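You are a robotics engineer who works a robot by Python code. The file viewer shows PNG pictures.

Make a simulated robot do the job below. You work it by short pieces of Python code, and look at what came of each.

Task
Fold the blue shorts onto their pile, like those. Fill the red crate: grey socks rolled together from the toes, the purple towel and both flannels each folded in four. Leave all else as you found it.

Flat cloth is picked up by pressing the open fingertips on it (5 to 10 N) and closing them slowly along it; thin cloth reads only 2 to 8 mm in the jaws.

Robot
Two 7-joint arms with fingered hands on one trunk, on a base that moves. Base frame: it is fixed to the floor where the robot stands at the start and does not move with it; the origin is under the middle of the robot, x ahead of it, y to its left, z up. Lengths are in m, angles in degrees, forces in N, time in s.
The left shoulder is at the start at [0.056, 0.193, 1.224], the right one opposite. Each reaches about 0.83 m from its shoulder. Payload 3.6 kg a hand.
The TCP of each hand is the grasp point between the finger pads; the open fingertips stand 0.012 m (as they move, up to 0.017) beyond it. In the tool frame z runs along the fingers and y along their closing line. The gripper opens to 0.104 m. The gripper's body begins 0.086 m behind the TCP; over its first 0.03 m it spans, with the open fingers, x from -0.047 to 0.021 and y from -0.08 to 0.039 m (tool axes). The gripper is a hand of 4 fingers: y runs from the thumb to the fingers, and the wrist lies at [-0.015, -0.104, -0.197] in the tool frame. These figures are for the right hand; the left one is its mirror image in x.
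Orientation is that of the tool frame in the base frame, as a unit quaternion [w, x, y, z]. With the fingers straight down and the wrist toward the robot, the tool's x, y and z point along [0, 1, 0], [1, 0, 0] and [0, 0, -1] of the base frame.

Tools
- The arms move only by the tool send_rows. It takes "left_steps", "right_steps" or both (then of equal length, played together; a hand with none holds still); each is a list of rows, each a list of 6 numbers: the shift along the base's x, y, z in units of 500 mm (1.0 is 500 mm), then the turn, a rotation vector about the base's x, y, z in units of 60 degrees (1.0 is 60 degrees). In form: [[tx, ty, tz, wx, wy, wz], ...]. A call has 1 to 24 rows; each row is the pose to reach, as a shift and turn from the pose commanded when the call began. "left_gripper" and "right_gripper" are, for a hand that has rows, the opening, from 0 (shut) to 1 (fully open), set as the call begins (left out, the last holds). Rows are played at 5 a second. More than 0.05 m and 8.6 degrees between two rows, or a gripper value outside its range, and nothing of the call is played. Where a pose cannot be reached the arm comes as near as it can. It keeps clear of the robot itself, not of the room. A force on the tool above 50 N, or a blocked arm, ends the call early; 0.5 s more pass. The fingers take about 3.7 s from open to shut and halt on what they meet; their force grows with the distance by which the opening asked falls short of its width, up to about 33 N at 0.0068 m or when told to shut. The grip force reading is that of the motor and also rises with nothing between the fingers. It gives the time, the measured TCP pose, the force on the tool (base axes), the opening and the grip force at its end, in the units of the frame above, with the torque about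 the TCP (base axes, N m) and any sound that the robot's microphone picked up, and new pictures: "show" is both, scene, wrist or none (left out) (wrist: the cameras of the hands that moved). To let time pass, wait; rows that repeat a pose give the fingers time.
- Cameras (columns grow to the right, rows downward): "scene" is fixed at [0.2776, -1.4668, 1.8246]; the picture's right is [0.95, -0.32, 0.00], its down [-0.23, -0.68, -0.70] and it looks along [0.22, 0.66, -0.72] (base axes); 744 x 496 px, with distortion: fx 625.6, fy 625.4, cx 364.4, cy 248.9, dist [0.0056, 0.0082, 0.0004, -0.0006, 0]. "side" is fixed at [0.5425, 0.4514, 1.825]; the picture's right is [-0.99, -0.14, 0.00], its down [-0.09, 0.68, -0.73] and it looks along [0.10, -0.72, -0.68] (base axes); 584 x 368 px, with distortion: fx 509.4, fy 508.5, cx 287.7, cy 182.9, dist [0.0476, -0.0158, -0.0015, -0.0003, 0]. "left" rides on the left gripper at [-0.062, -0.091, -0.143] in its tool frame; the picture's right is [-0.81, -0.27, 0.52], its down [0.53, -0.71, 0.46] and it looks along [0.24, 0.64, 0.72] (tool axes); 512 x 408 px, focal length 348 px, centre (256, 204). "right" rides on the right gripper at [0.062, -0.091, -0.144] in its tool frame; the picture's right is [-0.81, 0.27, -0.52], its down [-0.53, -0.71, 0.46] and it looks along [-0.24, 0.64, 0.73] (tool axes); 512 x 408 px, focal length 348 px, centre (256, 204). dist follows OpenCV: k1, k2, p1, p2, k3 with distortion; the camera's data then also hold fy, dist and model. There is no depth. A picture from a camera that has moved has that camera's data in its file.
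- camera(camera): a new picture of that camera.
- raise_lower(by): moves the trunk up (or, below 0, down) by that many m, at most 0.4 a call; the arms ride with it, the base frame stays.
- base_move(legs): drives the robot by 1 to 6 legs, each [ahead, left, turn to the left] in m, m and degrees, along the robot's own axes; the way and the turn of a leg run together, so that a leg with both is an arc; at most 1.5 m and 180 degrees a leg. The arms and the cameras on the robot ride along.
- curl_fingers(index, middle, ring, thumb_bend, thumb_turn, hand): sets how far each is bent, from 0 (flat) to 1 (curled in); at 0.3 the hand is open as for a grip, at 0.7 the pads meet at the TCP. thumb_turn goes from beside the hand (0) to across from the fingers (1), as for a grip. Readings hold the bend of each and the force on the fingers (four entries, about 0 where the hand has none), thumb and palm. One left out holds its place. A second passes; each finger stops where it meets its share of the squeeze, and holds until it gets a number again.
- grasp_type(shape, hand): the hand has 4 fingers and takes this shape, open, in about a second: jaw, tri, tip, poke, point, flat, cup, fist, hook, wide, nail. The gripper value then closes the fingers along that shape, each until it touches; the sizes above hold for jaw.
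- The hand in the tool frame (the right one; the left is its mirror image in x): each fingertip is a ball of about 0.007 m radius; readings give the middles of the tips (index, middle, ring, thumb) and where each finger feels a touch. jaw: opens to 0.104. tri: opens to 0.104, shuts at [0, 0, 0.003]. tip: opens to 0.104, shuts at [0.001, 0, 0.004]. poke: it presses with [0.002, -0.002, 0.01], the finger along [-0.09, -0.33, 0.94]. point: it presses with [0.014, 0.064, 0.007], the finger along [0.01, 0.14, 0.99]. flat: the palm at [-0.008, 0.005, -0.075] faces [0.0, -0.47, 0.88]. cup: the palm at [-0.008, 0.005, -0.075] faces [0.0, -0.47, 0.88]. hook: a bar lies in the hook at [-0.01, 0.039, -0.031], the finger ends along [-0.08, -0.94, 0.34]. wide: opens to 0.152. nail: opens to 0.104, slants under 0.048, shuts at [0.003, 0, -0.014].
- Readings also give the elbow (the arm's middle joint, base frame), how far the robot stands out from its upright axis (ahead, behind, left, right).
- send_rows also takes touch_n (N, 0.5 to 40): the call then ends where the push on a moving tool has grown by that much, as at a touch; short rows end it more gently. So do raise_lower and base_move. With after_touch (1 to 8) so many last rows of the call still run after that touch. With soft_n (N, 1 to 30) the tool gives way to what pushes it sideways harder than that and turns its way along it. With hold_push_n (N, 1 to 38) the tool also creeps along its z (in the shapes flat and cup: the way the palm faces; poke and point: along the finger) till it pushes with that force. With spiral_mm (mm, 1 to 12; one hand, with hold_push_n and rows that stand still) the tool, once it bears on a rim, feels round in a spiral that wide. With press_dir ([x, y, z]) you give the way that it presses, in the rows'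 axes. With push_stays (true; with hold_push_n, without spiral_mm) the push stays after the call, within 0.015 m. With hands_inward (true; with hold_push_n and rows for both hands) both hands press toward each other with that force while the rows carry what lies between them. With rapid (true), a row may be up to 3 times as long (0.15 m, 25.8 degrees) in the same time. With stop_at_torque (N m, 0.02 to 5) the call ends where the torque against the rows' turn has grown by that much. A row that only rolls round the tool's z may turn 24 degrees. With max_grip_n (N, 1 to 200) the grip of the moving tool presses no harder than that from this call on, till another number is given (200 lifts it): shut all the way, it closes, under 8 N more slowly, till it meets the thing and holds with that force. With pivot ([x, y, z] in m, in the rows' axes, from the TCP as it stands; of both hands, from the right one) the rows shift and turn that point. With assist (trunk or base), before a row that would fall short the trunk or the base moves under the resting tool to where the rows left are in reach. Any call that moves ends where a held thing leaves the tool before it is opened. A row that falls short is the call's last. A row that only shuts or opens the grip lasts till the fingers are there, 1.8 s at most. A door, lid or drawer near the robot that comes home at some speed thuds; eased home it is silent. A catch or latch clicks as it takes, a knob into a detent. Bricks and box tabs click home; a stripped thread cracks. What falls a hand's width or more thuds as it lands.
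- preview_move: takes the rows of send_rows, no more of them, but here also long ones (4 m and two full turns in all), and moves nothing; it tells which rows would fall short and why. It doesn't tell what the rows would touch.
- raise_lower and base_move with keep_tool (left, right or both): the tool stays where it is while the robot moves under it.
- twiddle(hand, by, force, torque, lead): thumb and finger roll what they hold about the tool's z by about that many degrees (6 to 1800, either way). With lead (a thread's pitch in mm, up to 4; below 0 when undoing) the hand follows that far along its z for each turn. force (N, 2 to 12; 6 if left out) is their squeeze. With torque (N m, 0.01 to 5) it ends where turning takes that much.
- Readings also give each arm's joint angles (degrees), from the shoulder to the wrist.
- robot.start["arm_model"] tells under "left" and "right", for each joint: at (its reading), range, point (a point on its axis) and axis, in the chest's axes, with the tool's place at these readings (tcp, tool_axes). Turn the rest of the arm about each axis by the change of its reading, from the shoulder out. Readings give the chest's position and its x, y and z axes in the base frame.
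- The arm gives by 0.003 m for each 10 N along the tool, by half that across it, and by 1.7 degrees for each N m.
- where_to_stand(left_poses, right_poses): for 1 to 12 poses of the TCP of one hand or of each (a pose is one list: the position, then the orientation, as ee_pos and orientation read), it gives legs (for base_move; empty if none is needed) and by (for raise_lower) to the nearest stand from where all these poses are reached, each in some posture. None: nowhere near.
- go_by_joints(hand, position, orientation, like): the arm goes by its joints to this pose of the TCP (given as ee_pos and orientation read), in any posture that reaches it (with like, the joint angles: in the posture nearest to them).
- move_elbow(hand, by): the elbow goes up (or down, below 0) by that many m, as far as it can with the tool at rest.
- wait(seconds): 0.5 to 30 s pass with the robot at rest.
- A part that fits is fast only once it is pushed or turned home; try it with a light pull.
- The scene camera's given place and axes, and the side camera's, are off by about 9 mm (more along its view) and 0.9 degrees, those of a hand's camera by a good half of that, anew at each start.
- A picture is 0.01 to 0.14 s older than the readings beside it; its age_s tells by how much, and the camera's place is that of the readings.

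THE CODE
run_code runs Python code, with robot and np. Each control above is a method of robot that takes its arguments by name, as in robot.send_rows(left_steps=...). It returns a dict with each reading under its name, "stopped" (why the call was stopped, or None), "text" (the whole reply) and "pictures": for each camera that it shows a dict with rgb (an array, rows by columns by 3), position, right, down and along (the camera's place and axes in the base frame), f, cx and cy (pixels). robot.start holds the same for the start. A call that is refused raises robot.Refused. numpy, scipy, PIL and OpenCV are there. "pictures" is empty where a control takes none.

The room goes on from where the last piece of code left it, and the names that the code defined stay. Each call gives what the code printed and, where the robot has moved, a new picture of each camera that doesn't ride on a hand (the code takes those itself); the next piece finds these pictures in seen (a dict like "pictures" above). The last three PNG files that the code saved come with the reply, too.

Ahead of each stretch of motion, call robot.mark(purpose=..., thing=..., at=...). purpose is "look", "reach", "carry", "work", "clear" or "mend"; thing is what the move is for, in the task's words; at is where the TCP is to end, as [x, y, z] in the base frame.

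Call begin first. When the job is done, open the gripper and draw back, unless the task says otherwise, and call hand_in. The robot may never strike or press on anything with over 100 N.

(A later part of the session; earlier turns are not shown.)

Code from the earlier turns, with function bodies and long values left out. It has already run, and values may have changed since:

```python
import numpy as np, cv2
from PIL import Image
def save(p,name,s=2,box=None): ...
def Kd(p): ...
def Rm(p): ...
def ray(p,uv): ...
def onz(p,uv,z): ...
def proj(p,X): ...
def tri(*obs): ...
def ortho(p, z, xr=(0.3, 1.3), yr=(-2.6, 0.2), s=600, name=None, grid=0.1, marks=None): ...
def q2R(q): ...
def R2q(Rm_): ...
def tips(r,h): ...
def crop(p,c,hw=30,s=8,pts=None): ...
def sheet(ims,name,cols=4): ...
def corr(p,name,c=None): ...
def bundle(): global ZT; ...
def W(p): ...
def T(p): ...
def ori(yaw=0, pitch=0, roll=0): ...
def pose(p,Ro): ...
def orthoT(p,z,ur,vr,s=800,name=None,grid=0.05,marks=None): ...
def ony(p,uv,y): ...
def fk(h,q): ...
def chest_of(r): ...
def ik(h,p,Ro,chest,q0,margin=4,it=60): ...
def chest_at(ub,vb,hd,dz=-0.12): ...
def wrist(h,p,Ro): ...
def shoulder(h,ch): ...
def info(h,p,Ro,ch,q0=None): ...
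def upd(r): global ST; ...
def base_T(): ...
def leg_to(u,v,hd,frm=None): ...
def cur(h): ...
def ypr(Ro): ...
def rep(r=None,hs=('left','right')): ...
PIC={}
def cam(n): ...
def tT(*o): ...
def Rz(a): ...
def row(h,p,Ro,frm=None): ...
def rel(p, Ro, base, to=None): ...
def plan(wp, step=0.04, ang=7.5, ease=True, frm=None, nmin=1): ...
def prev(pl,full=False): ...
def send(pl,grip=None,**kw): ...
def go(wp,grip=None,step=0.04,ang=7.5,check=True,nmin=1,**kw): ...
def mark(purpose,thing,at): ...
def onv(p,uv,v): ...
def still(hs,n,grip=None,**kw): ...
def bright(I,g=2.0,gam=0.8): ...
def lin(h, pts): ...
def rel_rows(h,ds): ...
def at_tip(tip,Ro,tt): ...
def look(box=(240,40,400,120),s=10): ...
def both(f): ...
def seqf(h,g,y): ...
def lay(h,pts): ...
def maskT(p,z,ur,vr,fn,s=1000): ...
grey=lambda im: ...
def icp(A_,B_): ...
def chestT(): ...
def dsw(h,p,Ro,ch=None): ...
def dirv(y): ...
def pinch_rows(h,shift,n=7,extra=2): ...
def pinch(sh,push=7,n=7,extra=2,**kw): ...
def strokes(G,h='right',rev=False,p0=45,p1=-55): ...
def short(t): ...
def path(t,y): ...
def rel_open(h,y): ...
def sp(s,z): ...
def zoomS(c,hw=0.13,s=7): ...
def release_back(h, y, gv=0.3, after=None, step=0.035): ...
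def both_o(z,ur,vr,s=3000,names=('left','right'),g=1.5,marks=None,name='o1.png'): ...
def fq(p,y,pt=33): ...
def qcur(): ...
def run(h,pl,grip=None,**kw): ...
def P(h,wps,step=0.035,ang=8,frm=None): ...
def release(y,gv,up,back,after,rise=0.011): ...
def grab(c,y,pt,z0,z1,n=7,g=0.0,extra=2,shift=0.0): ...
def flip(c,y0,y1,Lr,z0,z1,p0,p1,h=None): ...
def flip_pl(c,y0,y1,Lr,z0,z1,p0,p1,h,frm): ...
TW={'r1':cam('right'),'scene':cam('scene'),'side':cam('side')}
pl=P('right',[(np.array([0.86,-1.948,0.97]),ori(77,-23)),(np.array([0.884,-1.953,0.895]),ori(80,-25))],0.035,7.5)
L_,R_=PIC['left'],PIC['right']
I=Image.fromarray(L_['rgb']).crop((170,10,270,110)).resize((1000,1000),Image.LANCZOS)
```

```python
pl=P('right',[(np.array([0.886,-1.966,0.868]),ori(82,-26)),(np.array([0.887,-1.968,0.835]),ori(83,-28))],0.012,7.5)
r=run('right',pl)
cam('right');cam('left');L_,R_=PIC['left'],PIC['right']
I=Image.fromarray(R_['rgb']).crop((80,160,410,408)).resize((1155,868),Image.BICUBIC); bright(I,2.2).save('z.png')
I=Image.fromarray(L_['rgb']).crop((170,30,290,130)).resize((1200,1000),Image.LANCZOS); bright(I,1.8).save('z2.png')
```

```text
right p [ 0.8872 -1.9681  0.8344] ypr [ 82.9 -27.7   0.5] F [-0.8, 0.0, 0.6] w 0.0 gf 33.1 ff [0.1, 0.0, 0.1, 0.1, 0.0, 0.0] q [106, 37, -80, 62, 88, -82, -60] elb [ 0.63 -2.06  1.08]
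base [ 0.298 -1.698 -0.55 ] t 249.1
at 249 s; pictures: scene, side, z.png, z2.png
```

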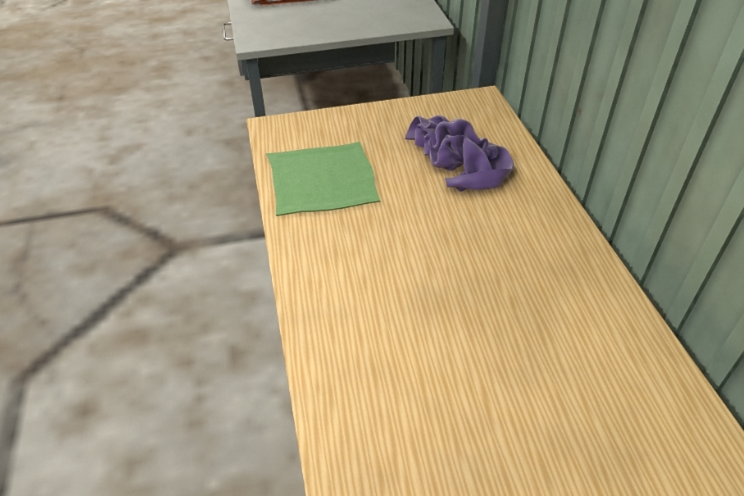

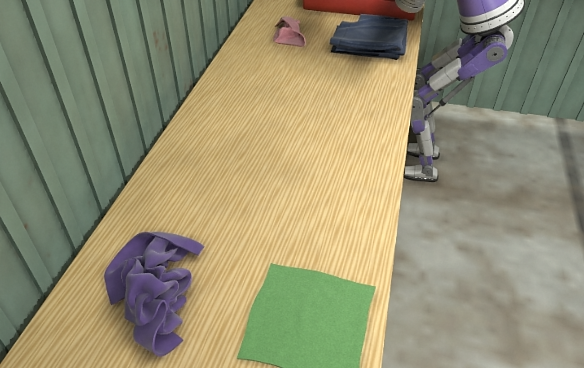

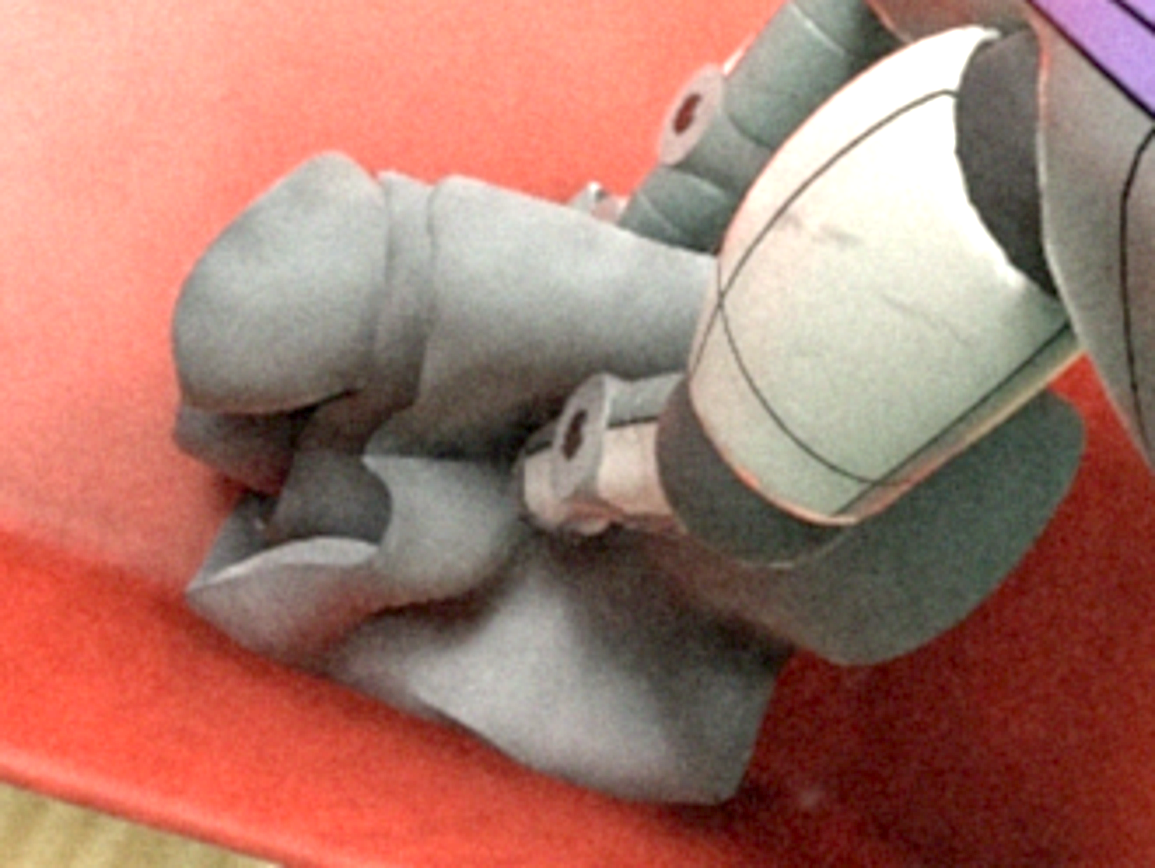

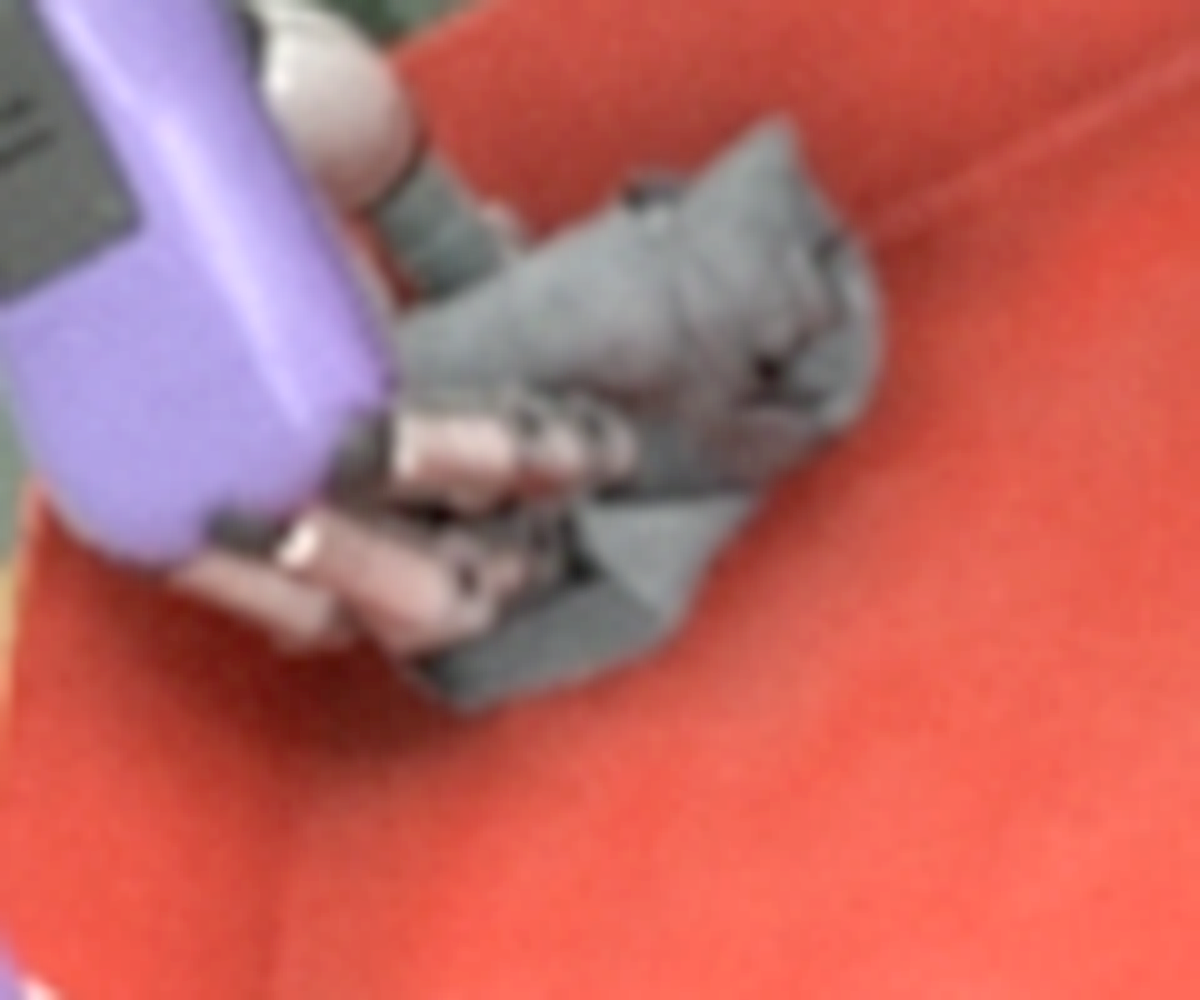

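```python
r=run('right',P('right',[(np.array([0.888,-1.957,0.836]),ori(83,-36))],0.006,4))
mark('clear','grey socks',[0.80,-1.90,1.0])
e,Ro=cur('right'); d=dirv(83)
p1=[(e+d*a+[0,0,z],ori(83,-36+dp)) for a,z,dp in ((0,0.003,0),(0.001,0.007,0),(0.003,0.011,0),(0.009,0.015,1),(0.019,0.021,3),(0.028,0.033,7))]
pl=p1+P('right',[(e+d*0.03+[-0.005,0,0.07],ori(80,-22)),(np.array([0.87,-1.94,0.955]),ori(72,-15))],0.035,8.3,p1[-1])
r=run('right',pl,0.6)
cam('right');cam('left');L_,R_=PIC['left'],PIC['right']
bright(Image.fromarray(R_['rgb']).resize((1024,816),Image.BICUBIC),1.8).save('z.png')
I=Image.fromarray(L_['rgb']).crop((170,30,290,130)).resize((1200,1000),Image.LANCZOS); bright(I,1.8).save('z2.png')
```

```text
right p [ 0.8879 -1.9572  0.8364] ypr [ 83.1 -36.2  -0.1] F [-0.7, -0.3, -0.4] w 0.0 gf 32.8 ff [0.1, 0.0, 0.0, 0.0, 0.0, 0.0] q [108, 33, -84, 63, 82, -84, -54] elb [ 0.64 -2.04  1.09]
base [ 0.298 -1.698 -0.55 ] t 250.4 
right p [ 0.8703 -1.9395  0.9555] ypr [ 72.1 -15.   -0. ] F [-0.5, -0.1, 0.2] w 0.0636 gf 0.0 ff [0.0, 0.0, 0.1, 0.0, 0.0, 0.0] q [114, 46, -74, 76, 98, -84, -43] elb [ 0.61 -2.1   1.12]
base [ 0.298 -1.698 -0.55 ] t 253.0
at 253 s; pictures: scene, side, z.png, z2.png
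```

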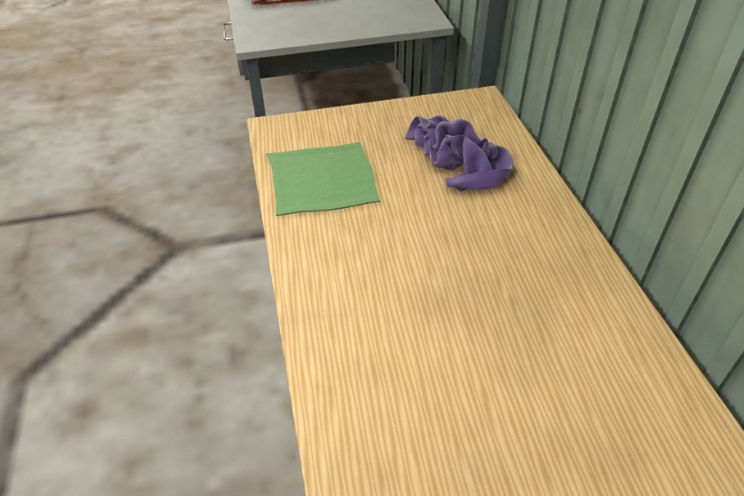

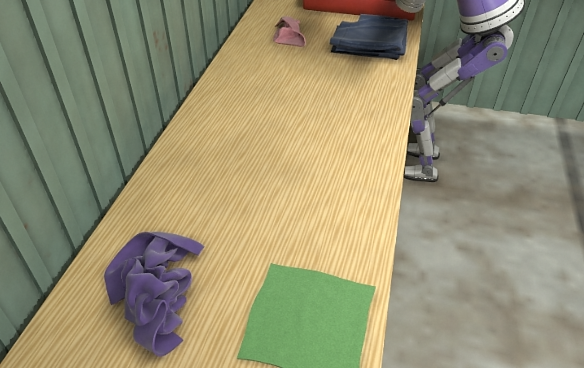

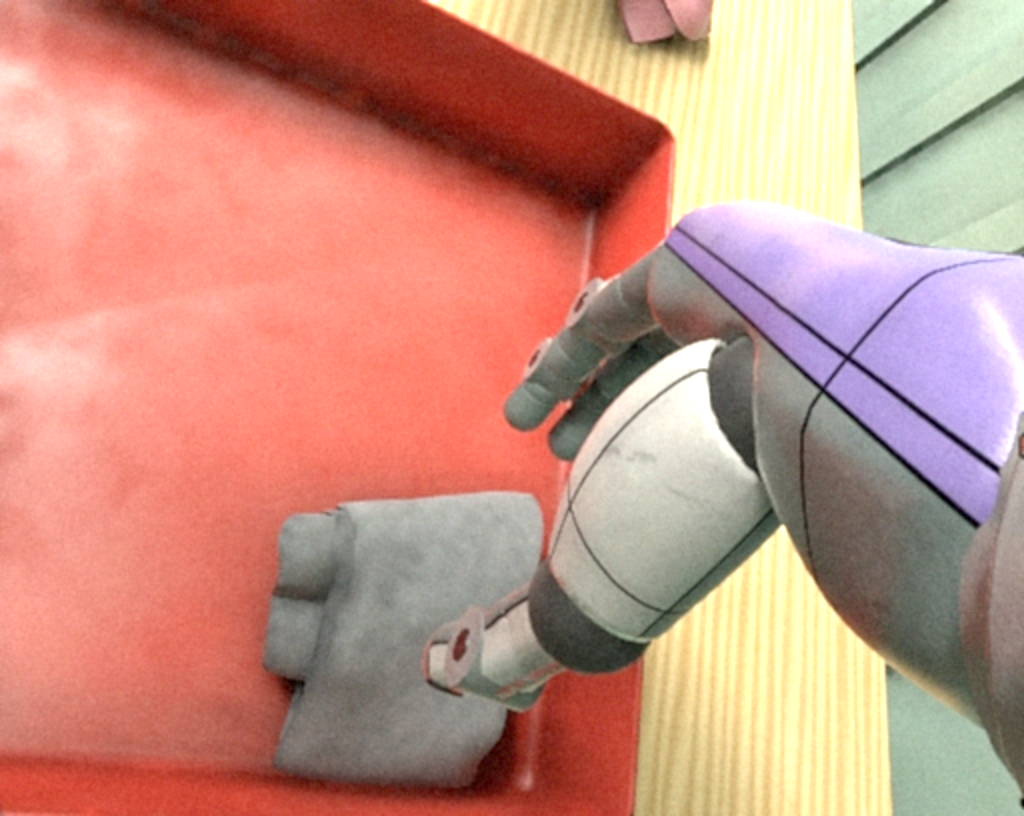

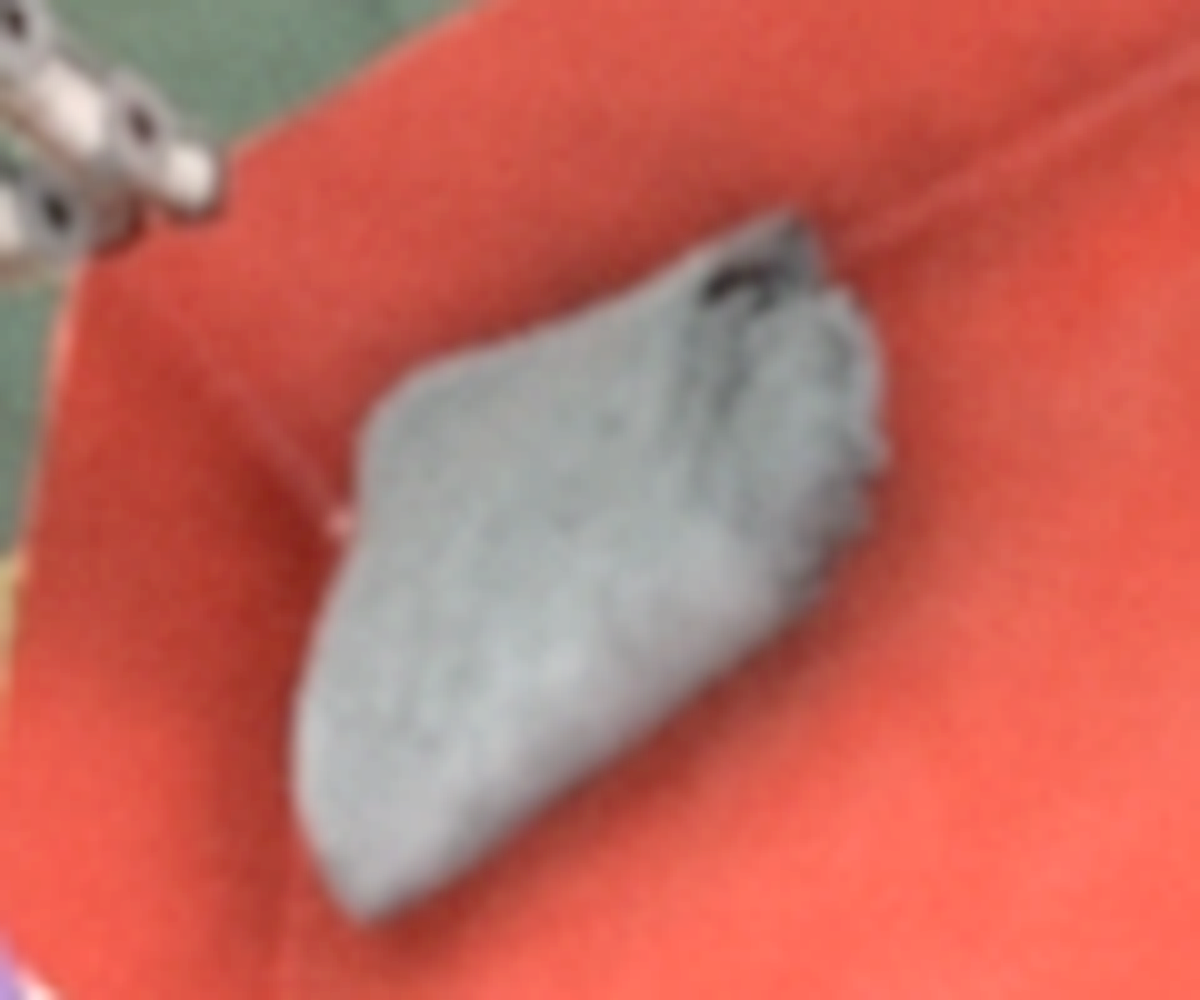

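```python
both_o(0.828,(0.78,1.0),(-2.06,-1.86),s=3000,names=('left','right'),g=1.6)
print(tT((L_,(170+790/10,30+212/10)),(R_,(276/2,768/2))), tT((L_,(170+365/10,30+920/10)),(R_,(535/2,497/2))), tT((L_,(170+400/10,30+375/10)),(R_,(472/2,783/2))))
I=Image.fromarray(TW['scene3']['rgb']).crop((395,100,525,205)).resize((1040,840),Image.LANCZOS); bright(I,1.3).save('z.png')
I=Image.fromarray(TW['side3']['rgb']).crop((95,222,215,367)).resize((840,1015),Image.LANCZOS); bright(I,1.4).save('z2.png')
```

```text
(array([ 0.8487, -2.0214,  0.8225]), [[0.1, -0.1], [0.4, -0.1]]) (array([ 0.943 , -1.8947,  0.816 ]), [[-1.1, 0.2], [-2.0, 0.2]]) (array([ 0.928 , -2.0196,  0.8321]), [[1.5, -0.5], [3.6, -0.6]])
at 253 s; pictures: o1.png, z.png, z2.png
```

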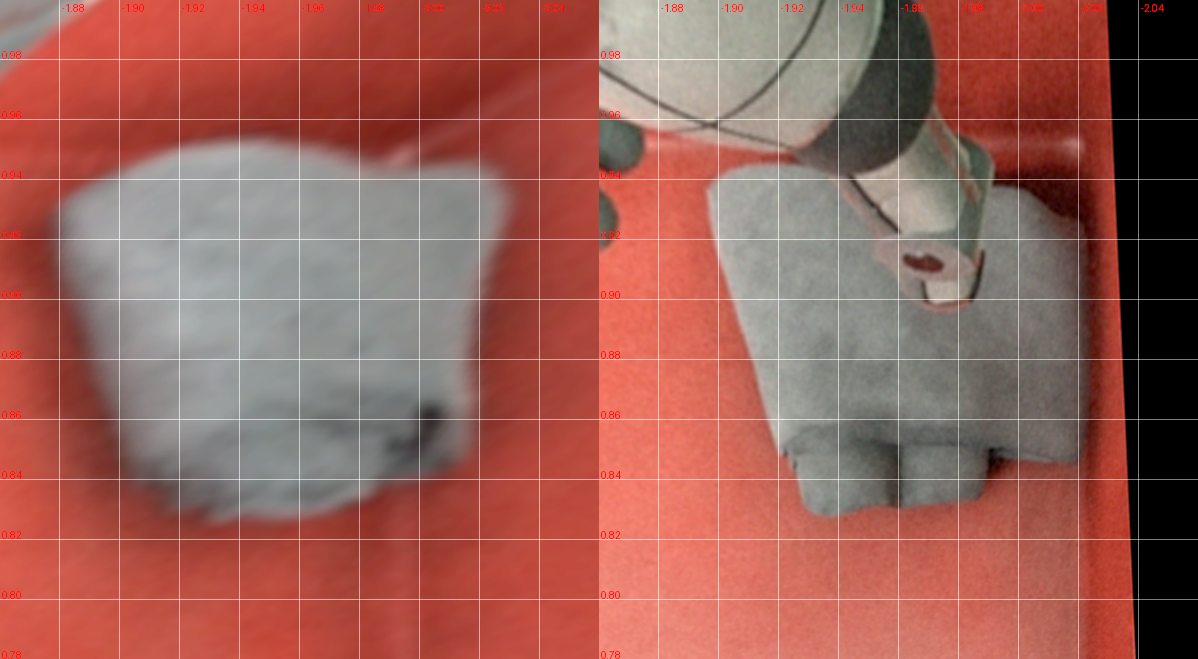

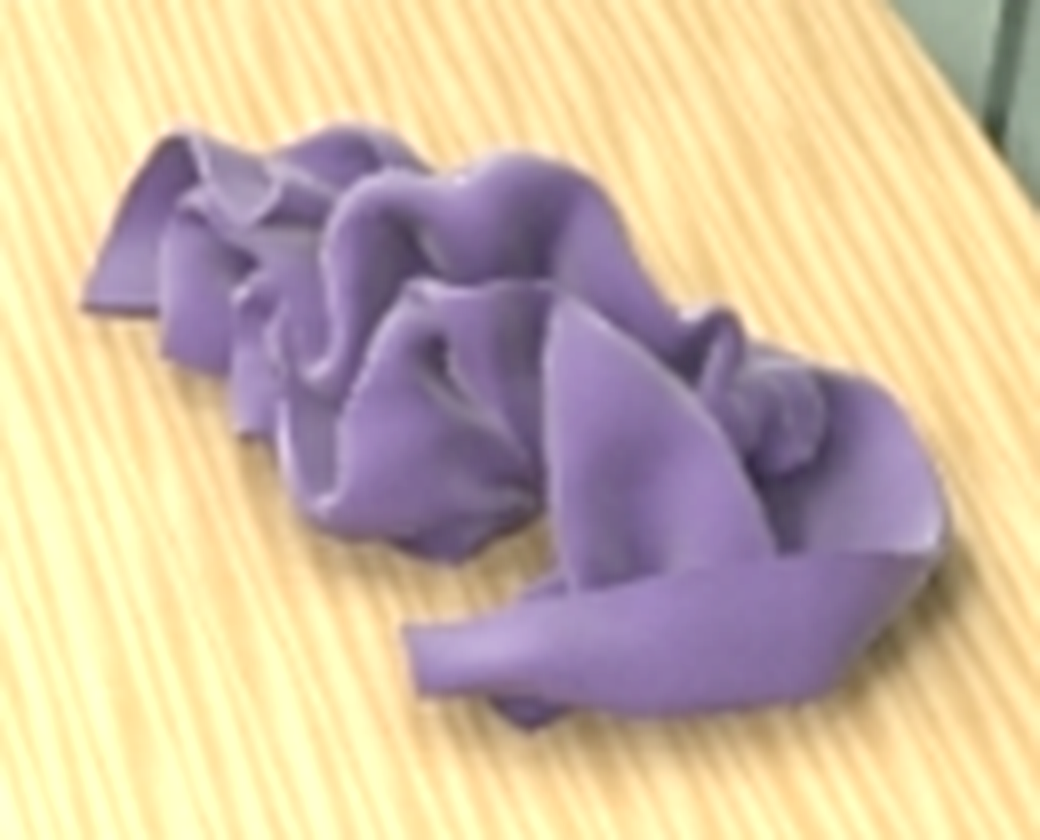

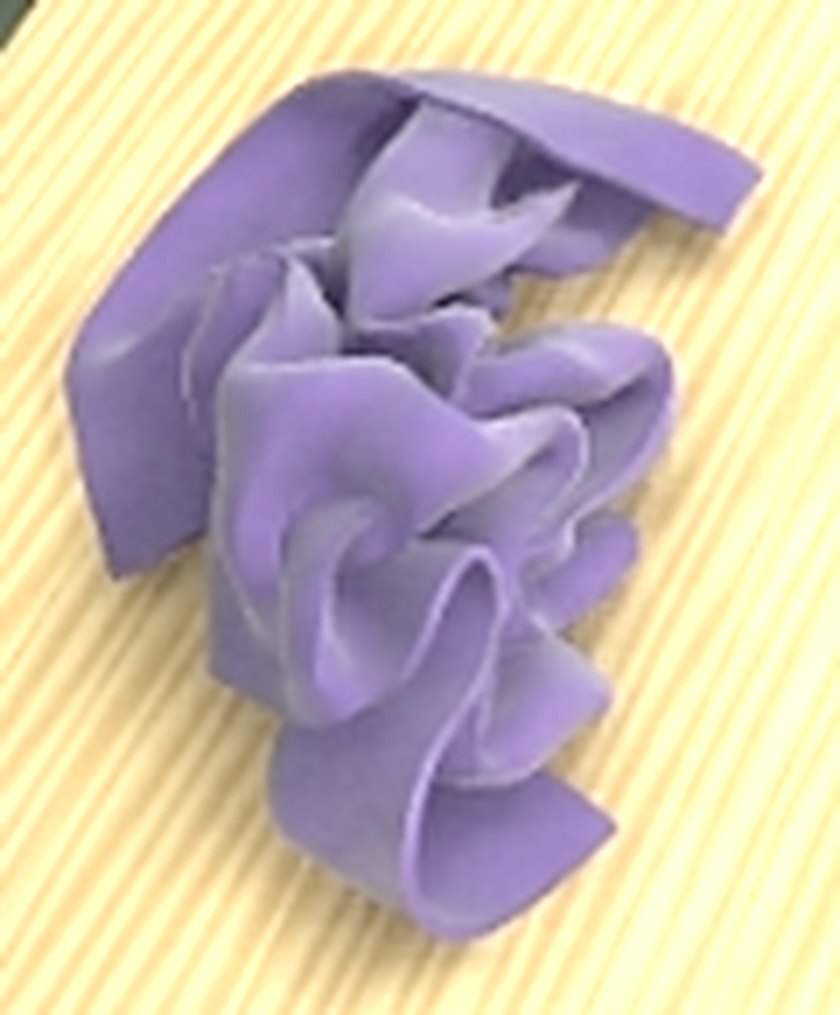

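```python
y=92; c=np.array([0.884,-1.932,0])
mark('mend','grey socks',[c[0],c[1],0.832])
pl=P('right',[(np.r_[c[:2]+dirv(y)[:2]*0.004,0.872],ori(y-3,-19)),(np.r_[c[:2],0.8325],ori(y,-20))],0.025,7.5)
print(prev({'right':pl+[(np.array([0.884,-1.90,0.95]),ori(88,-22)),(np.array([0.884,-1.955,0.836]),ori(88,-34))]}))
r=run('right',pl,0.64)
cam('right');cam('left');L_,R_=PIC['left'],PIC['right']
bright(Image.fromarray(R_['rgb']).resize((1024,816),Image.BICUBIC),1.8).save('z.png')
I=Image.fromarray(L_['rgb']).crop((160,30,290,150)).resize((1040,960),Image.LANCZOS); bright(I,1.8).save('z2.png')
```

```text
every row is in reach
right p [ 0.884  -1.932   0.8312] ypr [ 91.9 -20.1   0.1] F [-0.6, 0.1, 0.4] w 0.0668 gf 0.0 ff [0.1, 0.1, 0.0, 0.0, 0.0, 0.1] q [104, 36, -79, 63, 94, -80, -68] elb [ 0.63 -2.06  1.08]
base [ 0.298 -1.698 -0.55 ] t 255.1
at 255 s; pictures: scene, side, z.png, z2.png
```

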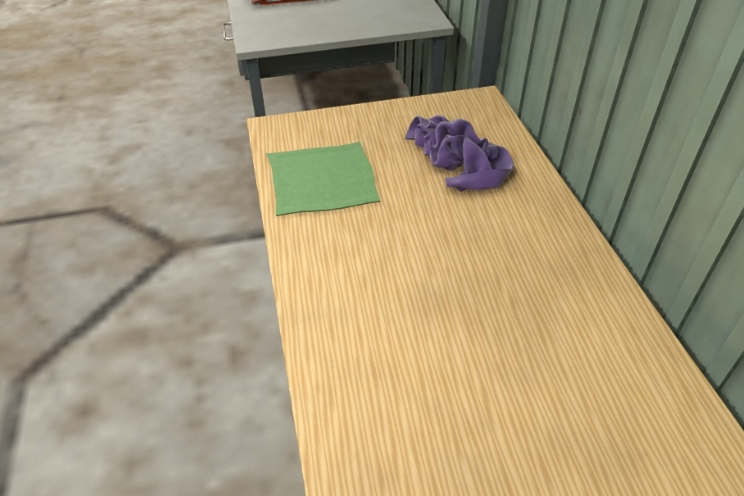

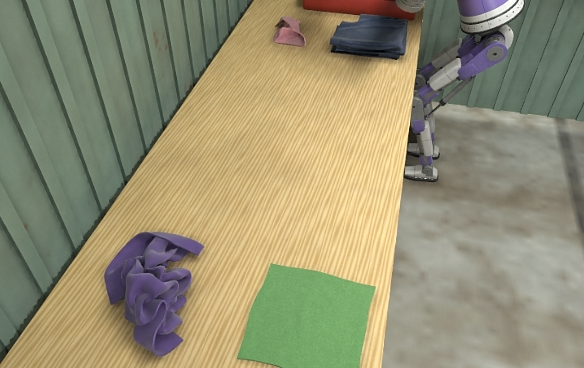

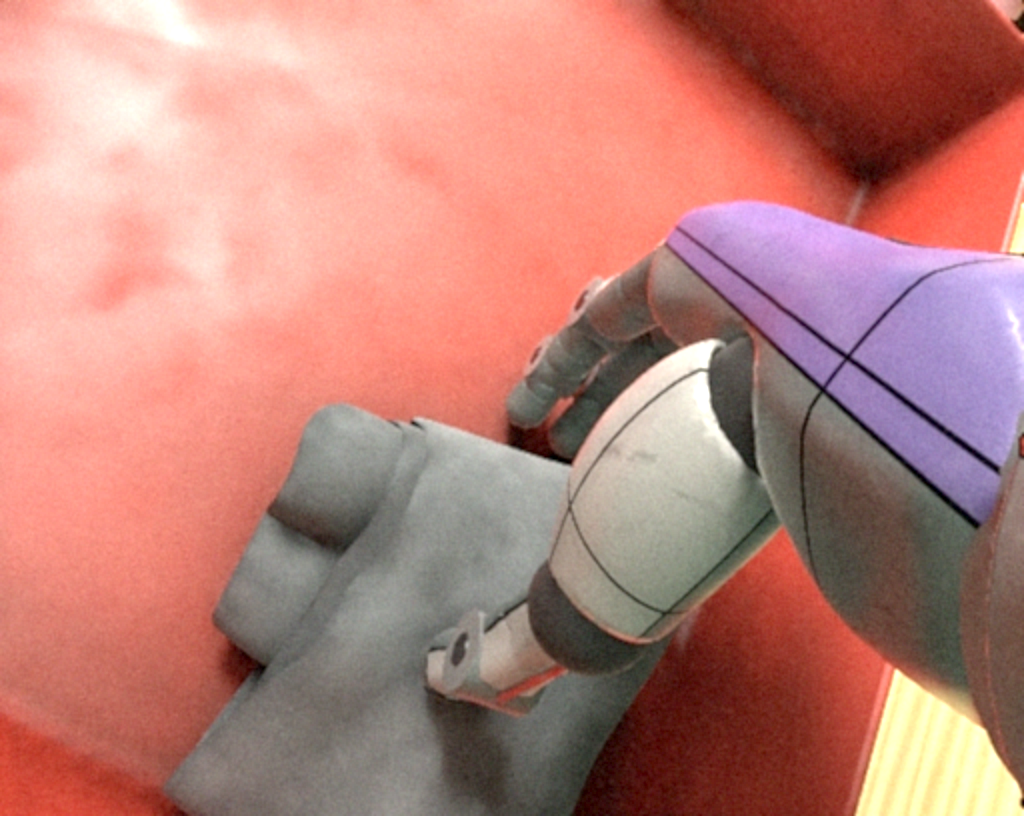

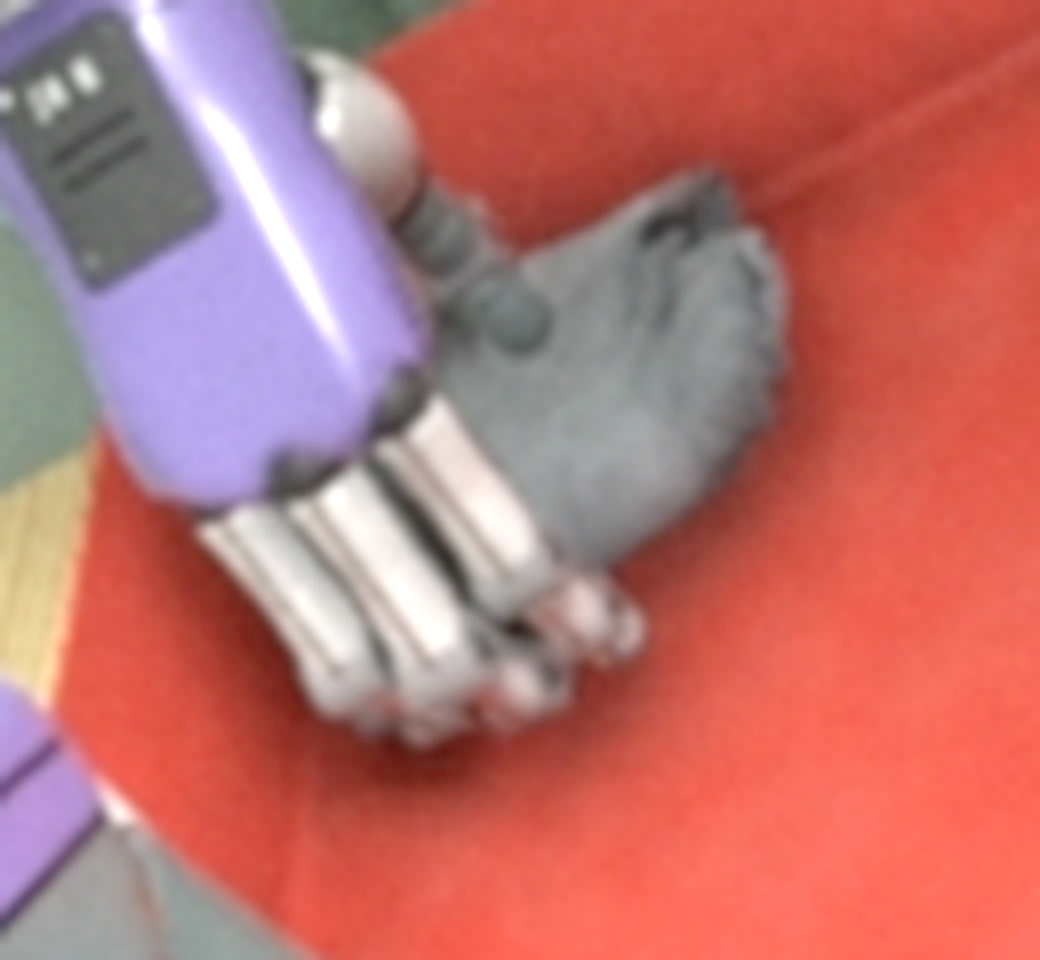

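```python
r=grab(c,y,-20,0.831,0.8215,n=11,extra=2)
r=run('right',P('right',[(np.array([0.884,-1.94,0.87]),ori(91,-20)),(np.array([0.884,-1.925,0.925]),ori(89,-20)),(np.array([0.884,-1.885,0.94]),ori(87,-20))],0.02,7.5))
cam('right');cam('left');L_,R_=PIC['left'],PIC['right']
bright(Image.fromarray(R_['rgb']).resize((1024,816),Image.BICUBIC),1.8).save('z.png')
I=Image.fromarray(L_['rgb']).crop((130,0,290,160)).resize((1040,1040),Image.LANCZOS); bright(I,1.8).save('z2.png')
```

```text
right p [ 0.8837 -1.9321  0.8238] ypr [ 91.8 -20.1   0.1] F [-1.0, -0.7, 4.6] w 0.0022 gf 32.3 ff [0.0, 0.0, 0.1, 0.0, 0.1, 0.1] q [104, 36, -79, 63, 93, -79, -68] elb [ 0.63 -2.06  1.07]
base [ 0.298 -1.698 -0.65 ] t 258.3 
right p [ 0.8842 -1.885   0.9387] ypr [ 87.2 -19.8  -0.3] F [-0.6, 0.1, 0.3] w 0.0 gf 33.1 ff [0.0, 0.0, 0.0, 0.1, 0.0, 0.0] q [114, 34, -76, 70, 96, -88, -53] elb [ 0.64 -2.05  1.12]
base [ 0.298 -1.698 -0.55 ] t 260.7
at 261 s; pictures: scene, side, z.png, z2.png
```

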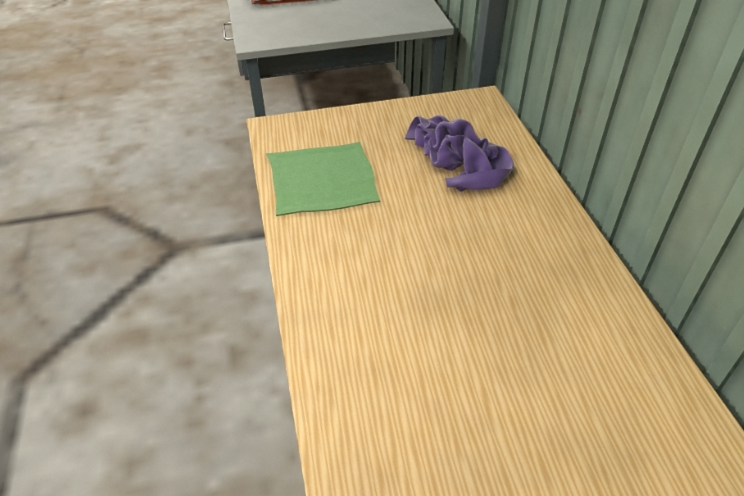

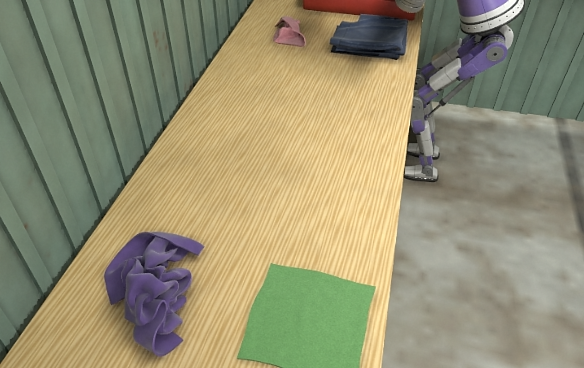

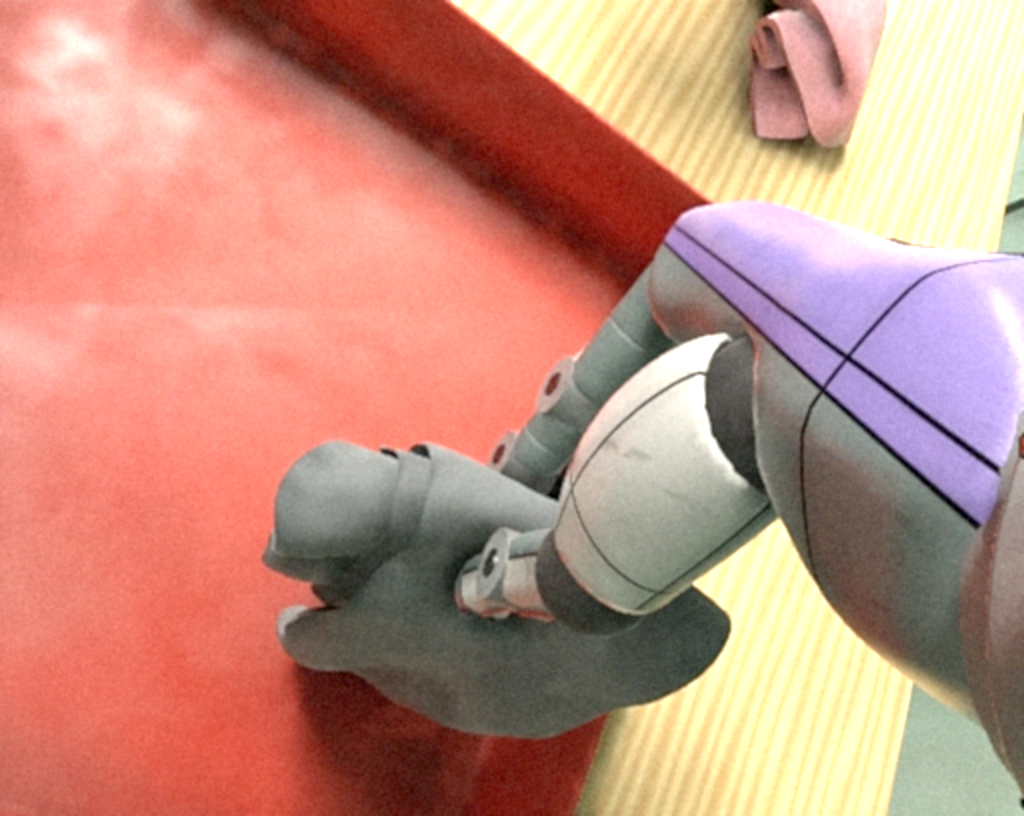

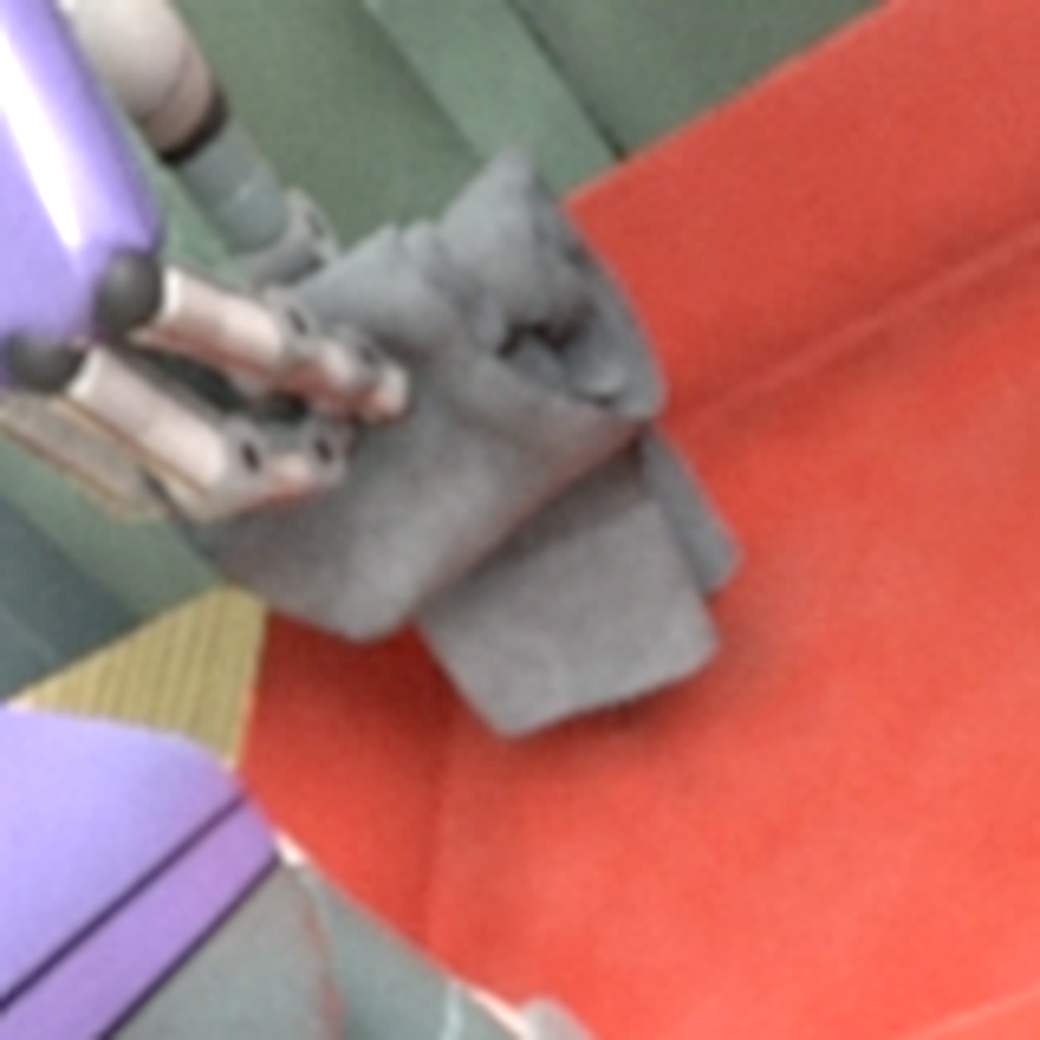

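```python
def onu(p,uv,u):
    a=T(onz(p,uv,0.8)); o=T(p['position']); t=(u-o[0])/(a[0]-o[0]); return o+t*(a-o)
for nm,px,us in (('inner near',(715,655),(0.85,0.86,0.87)),('inner far',(510,738),(0.92,0.93,0.94)),('outer near',(740,560),(0.845,0.855,0.865)),('core far',(370,640),(0.92,0.93,0.94)),('core near',(645,420),(0.84,0.85))):
    print(nm,[onu(L_,(130+px[0]/6.5,px[1]/6.5),u).round(3).tolist() for u in us])
```

```text
inner near [[0.85, -1.869, 0.844], [0.86, -1.889, 0.83], [0.87, -1.908, 0.815]]
inner far [[0.92, -1.886, 0.836], [0.93, -1.902, 0.825], [0.94, -1.917, 0.814]]
outer near [[0.845, -1.902, 0.842], [0.855, -1.924, 0.827], [0.865, -1.946, 0.812]]
core far [[0.92, -1.871, 0.889], [0.93, -1.886, 0.88], [0.94, -1.901, 0.87]]
core near [[0.84, -1.897, 0.89], [0.85, -1.919, 0.877]]
at 261 s; pictures: none, as the robot has not moved
```

```python
mark('mend','grey socks',[0.884,-1.952,0.838])
r=run('right',P('right',[(np.array([0.884,-1.889,0.917]),ori(87,-20)),(np.array([0.884,-1.918,0.895]),ori(87,-23)),(np.array([0.884,-1.952,0.874]),ori(87,-29)),(np.array([0.884,-1.953,0.839]),ori(87,-36))],0.012,7.5))
cam('right');cam('left');L_,R_=PIC['left'],PIC['right']
bright(Image.fromarray(R_['rgb']).resize((1024,816),Image.BICUBIC),1.8).save('z.png')
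I=Image.fromarray(L_['rgb']).crop((160,30,290,150)).resize((1040,960),Image.LANCZOS); bright(I,1.8).save('z2.png')
```

```text
right p [ 0.884  -1.9532  0.8392] ypr [ 86.9 -35.9  -0.2] F [-0.6, 0.7, 0.2] w 0.0 gf 33.5 ff [0.0, 0.0, 0.0, 0.0, 0.1, 0.1] q [108, 34, -85, 66, 83, -84, -56] elb [ 0.64 -2.05  1.09]
base [ 0.298 -1.698 -0.55 ] t 264.5
at 265 s; pictures: scene, side, z.png, z2.png
```

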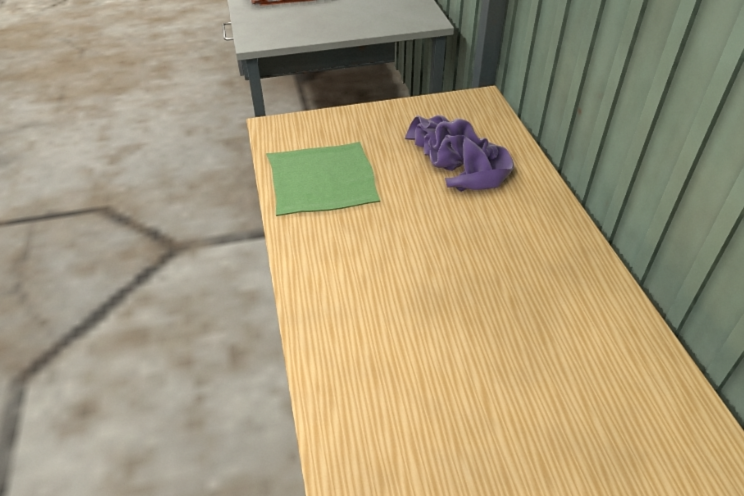

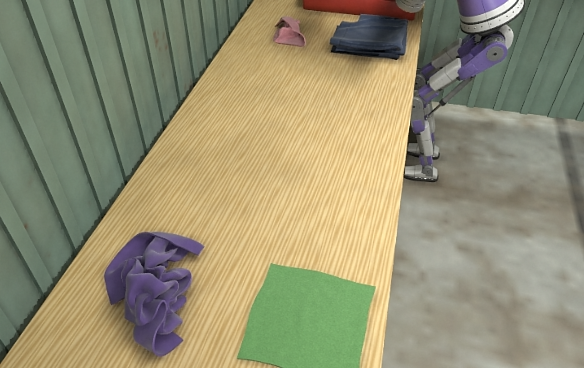

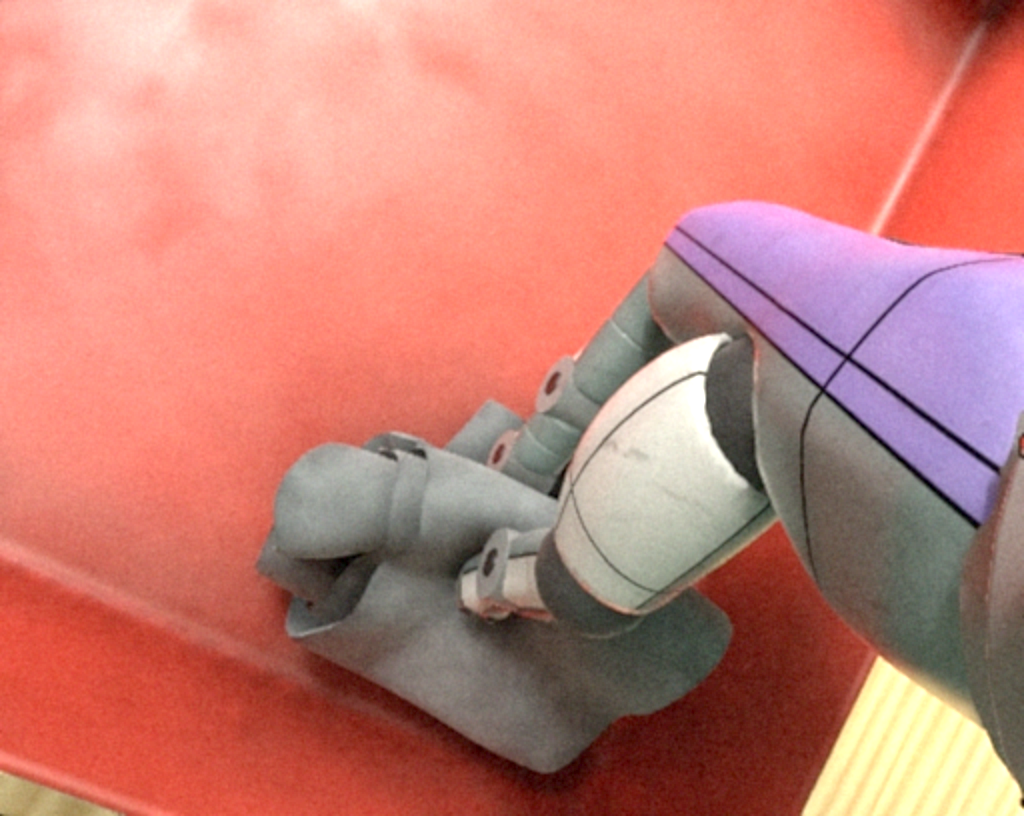

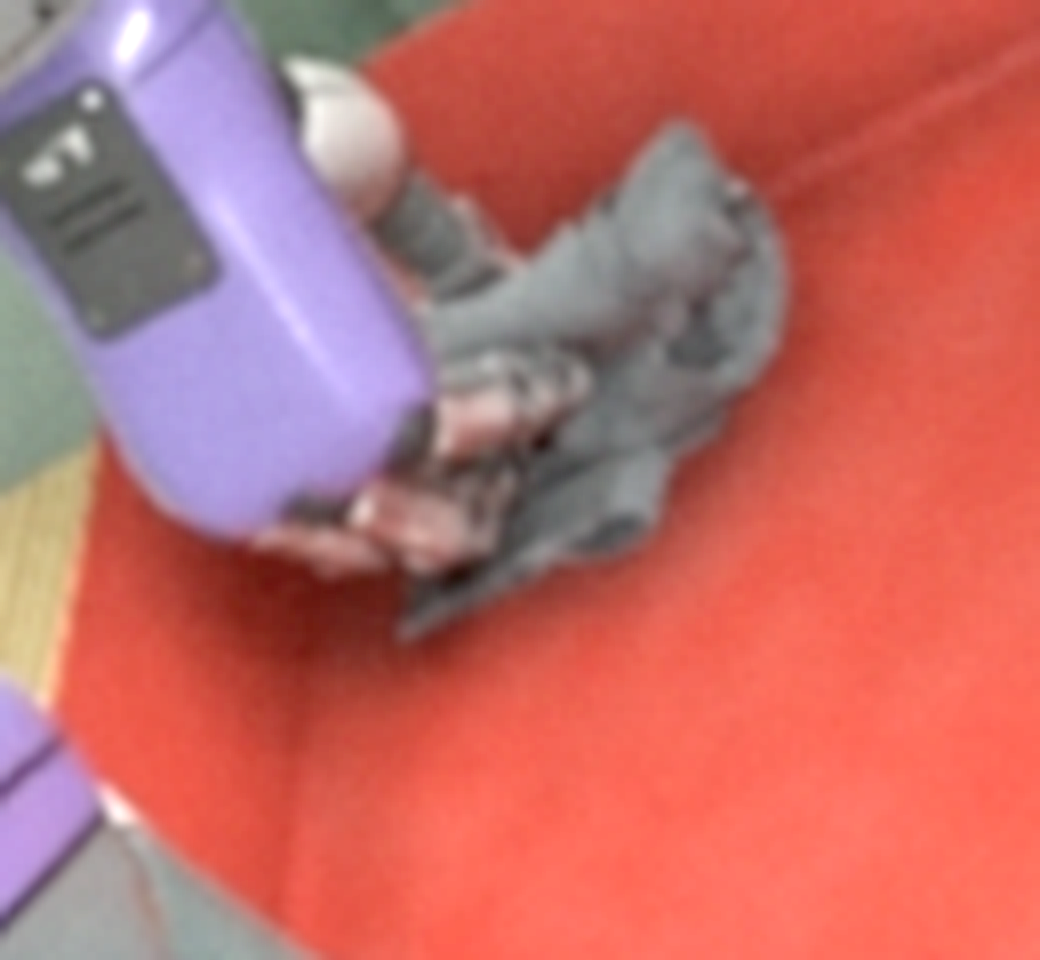

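```python
r=run('right',P('right',[(np.array([0.884,-1.965,0.838]),ori(85,-35))],0.006,4))
mark('clear','grey socks',[0.86,-1.94,0.96])
e,Ro=cur('right'); d=dirv(85)
p1=[(e+d*a+[0,0,z],ori(85,-35+dp)) for a,z,dp in ((0,0.003,0),(0.001,0.007,0),(0.003,0.012,0),(0.007,0.018,1),(0.014,0.027,3),(0.02,0.04,7))]
pl=p1+P('right',[(e+d*0.022+[-0.005,0,0.075],ori(80,-22)),(np.array([0.865,-1.945,0.96]),ori(70,-15))],0.035,8.3,p1[-1])
r=run('right',pl,0.6)
cam('right');cam('left');L_,R_=PIC['left'],PIC['right']
bright(Image.fromarray(R_['rgb']).resize((1024,816),Image.BICUBIC),1.8).save('z.png')
I=Image.fromarray(L_['rgb']).crop((170,30,290,130)).resize((1200,1000),Image.LANCZOS); bright(I,1.8).save('z2.png')
both_o(0.828,(0.78,1.0),(-2.06,-1.86),s=3000,names=('left','right'),g=1.6)
```

```text
right p [ 0.8836 -1.9647  0.8372] ypr [ 84.9 -35.5   0.4] F [-0.6, 0.8, 0.4] w 0.0 gf 33.0 ff [0.0, 0.1, 0.0, 0.0, 0.1, 0.0] q [108, 34, -85, 64, 83, -84, -56] elb [ 0.64 -2.05  1.09]
base [ 0.298 -1.698 -0.55 ] t 268.8 
right p [ 0.8652 -1.9451  0.9607] ypr [ 70.1 -14.5  -0.2] F [-0.6, 0.1, 0.3] w 0.0621 gf 0.0 ff [0.0, 0.1, 0.0, 0.0, 0.1, 0.0] q [113, 48, -73, 79, 98, -84, -40] elb [ 0.6  -2.11  1.12]
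base [ 0.298 -1.698 -0.55 ] t 271.5
at 271 s; pictures: scene, side, z.png, z2.png, o1.png
```

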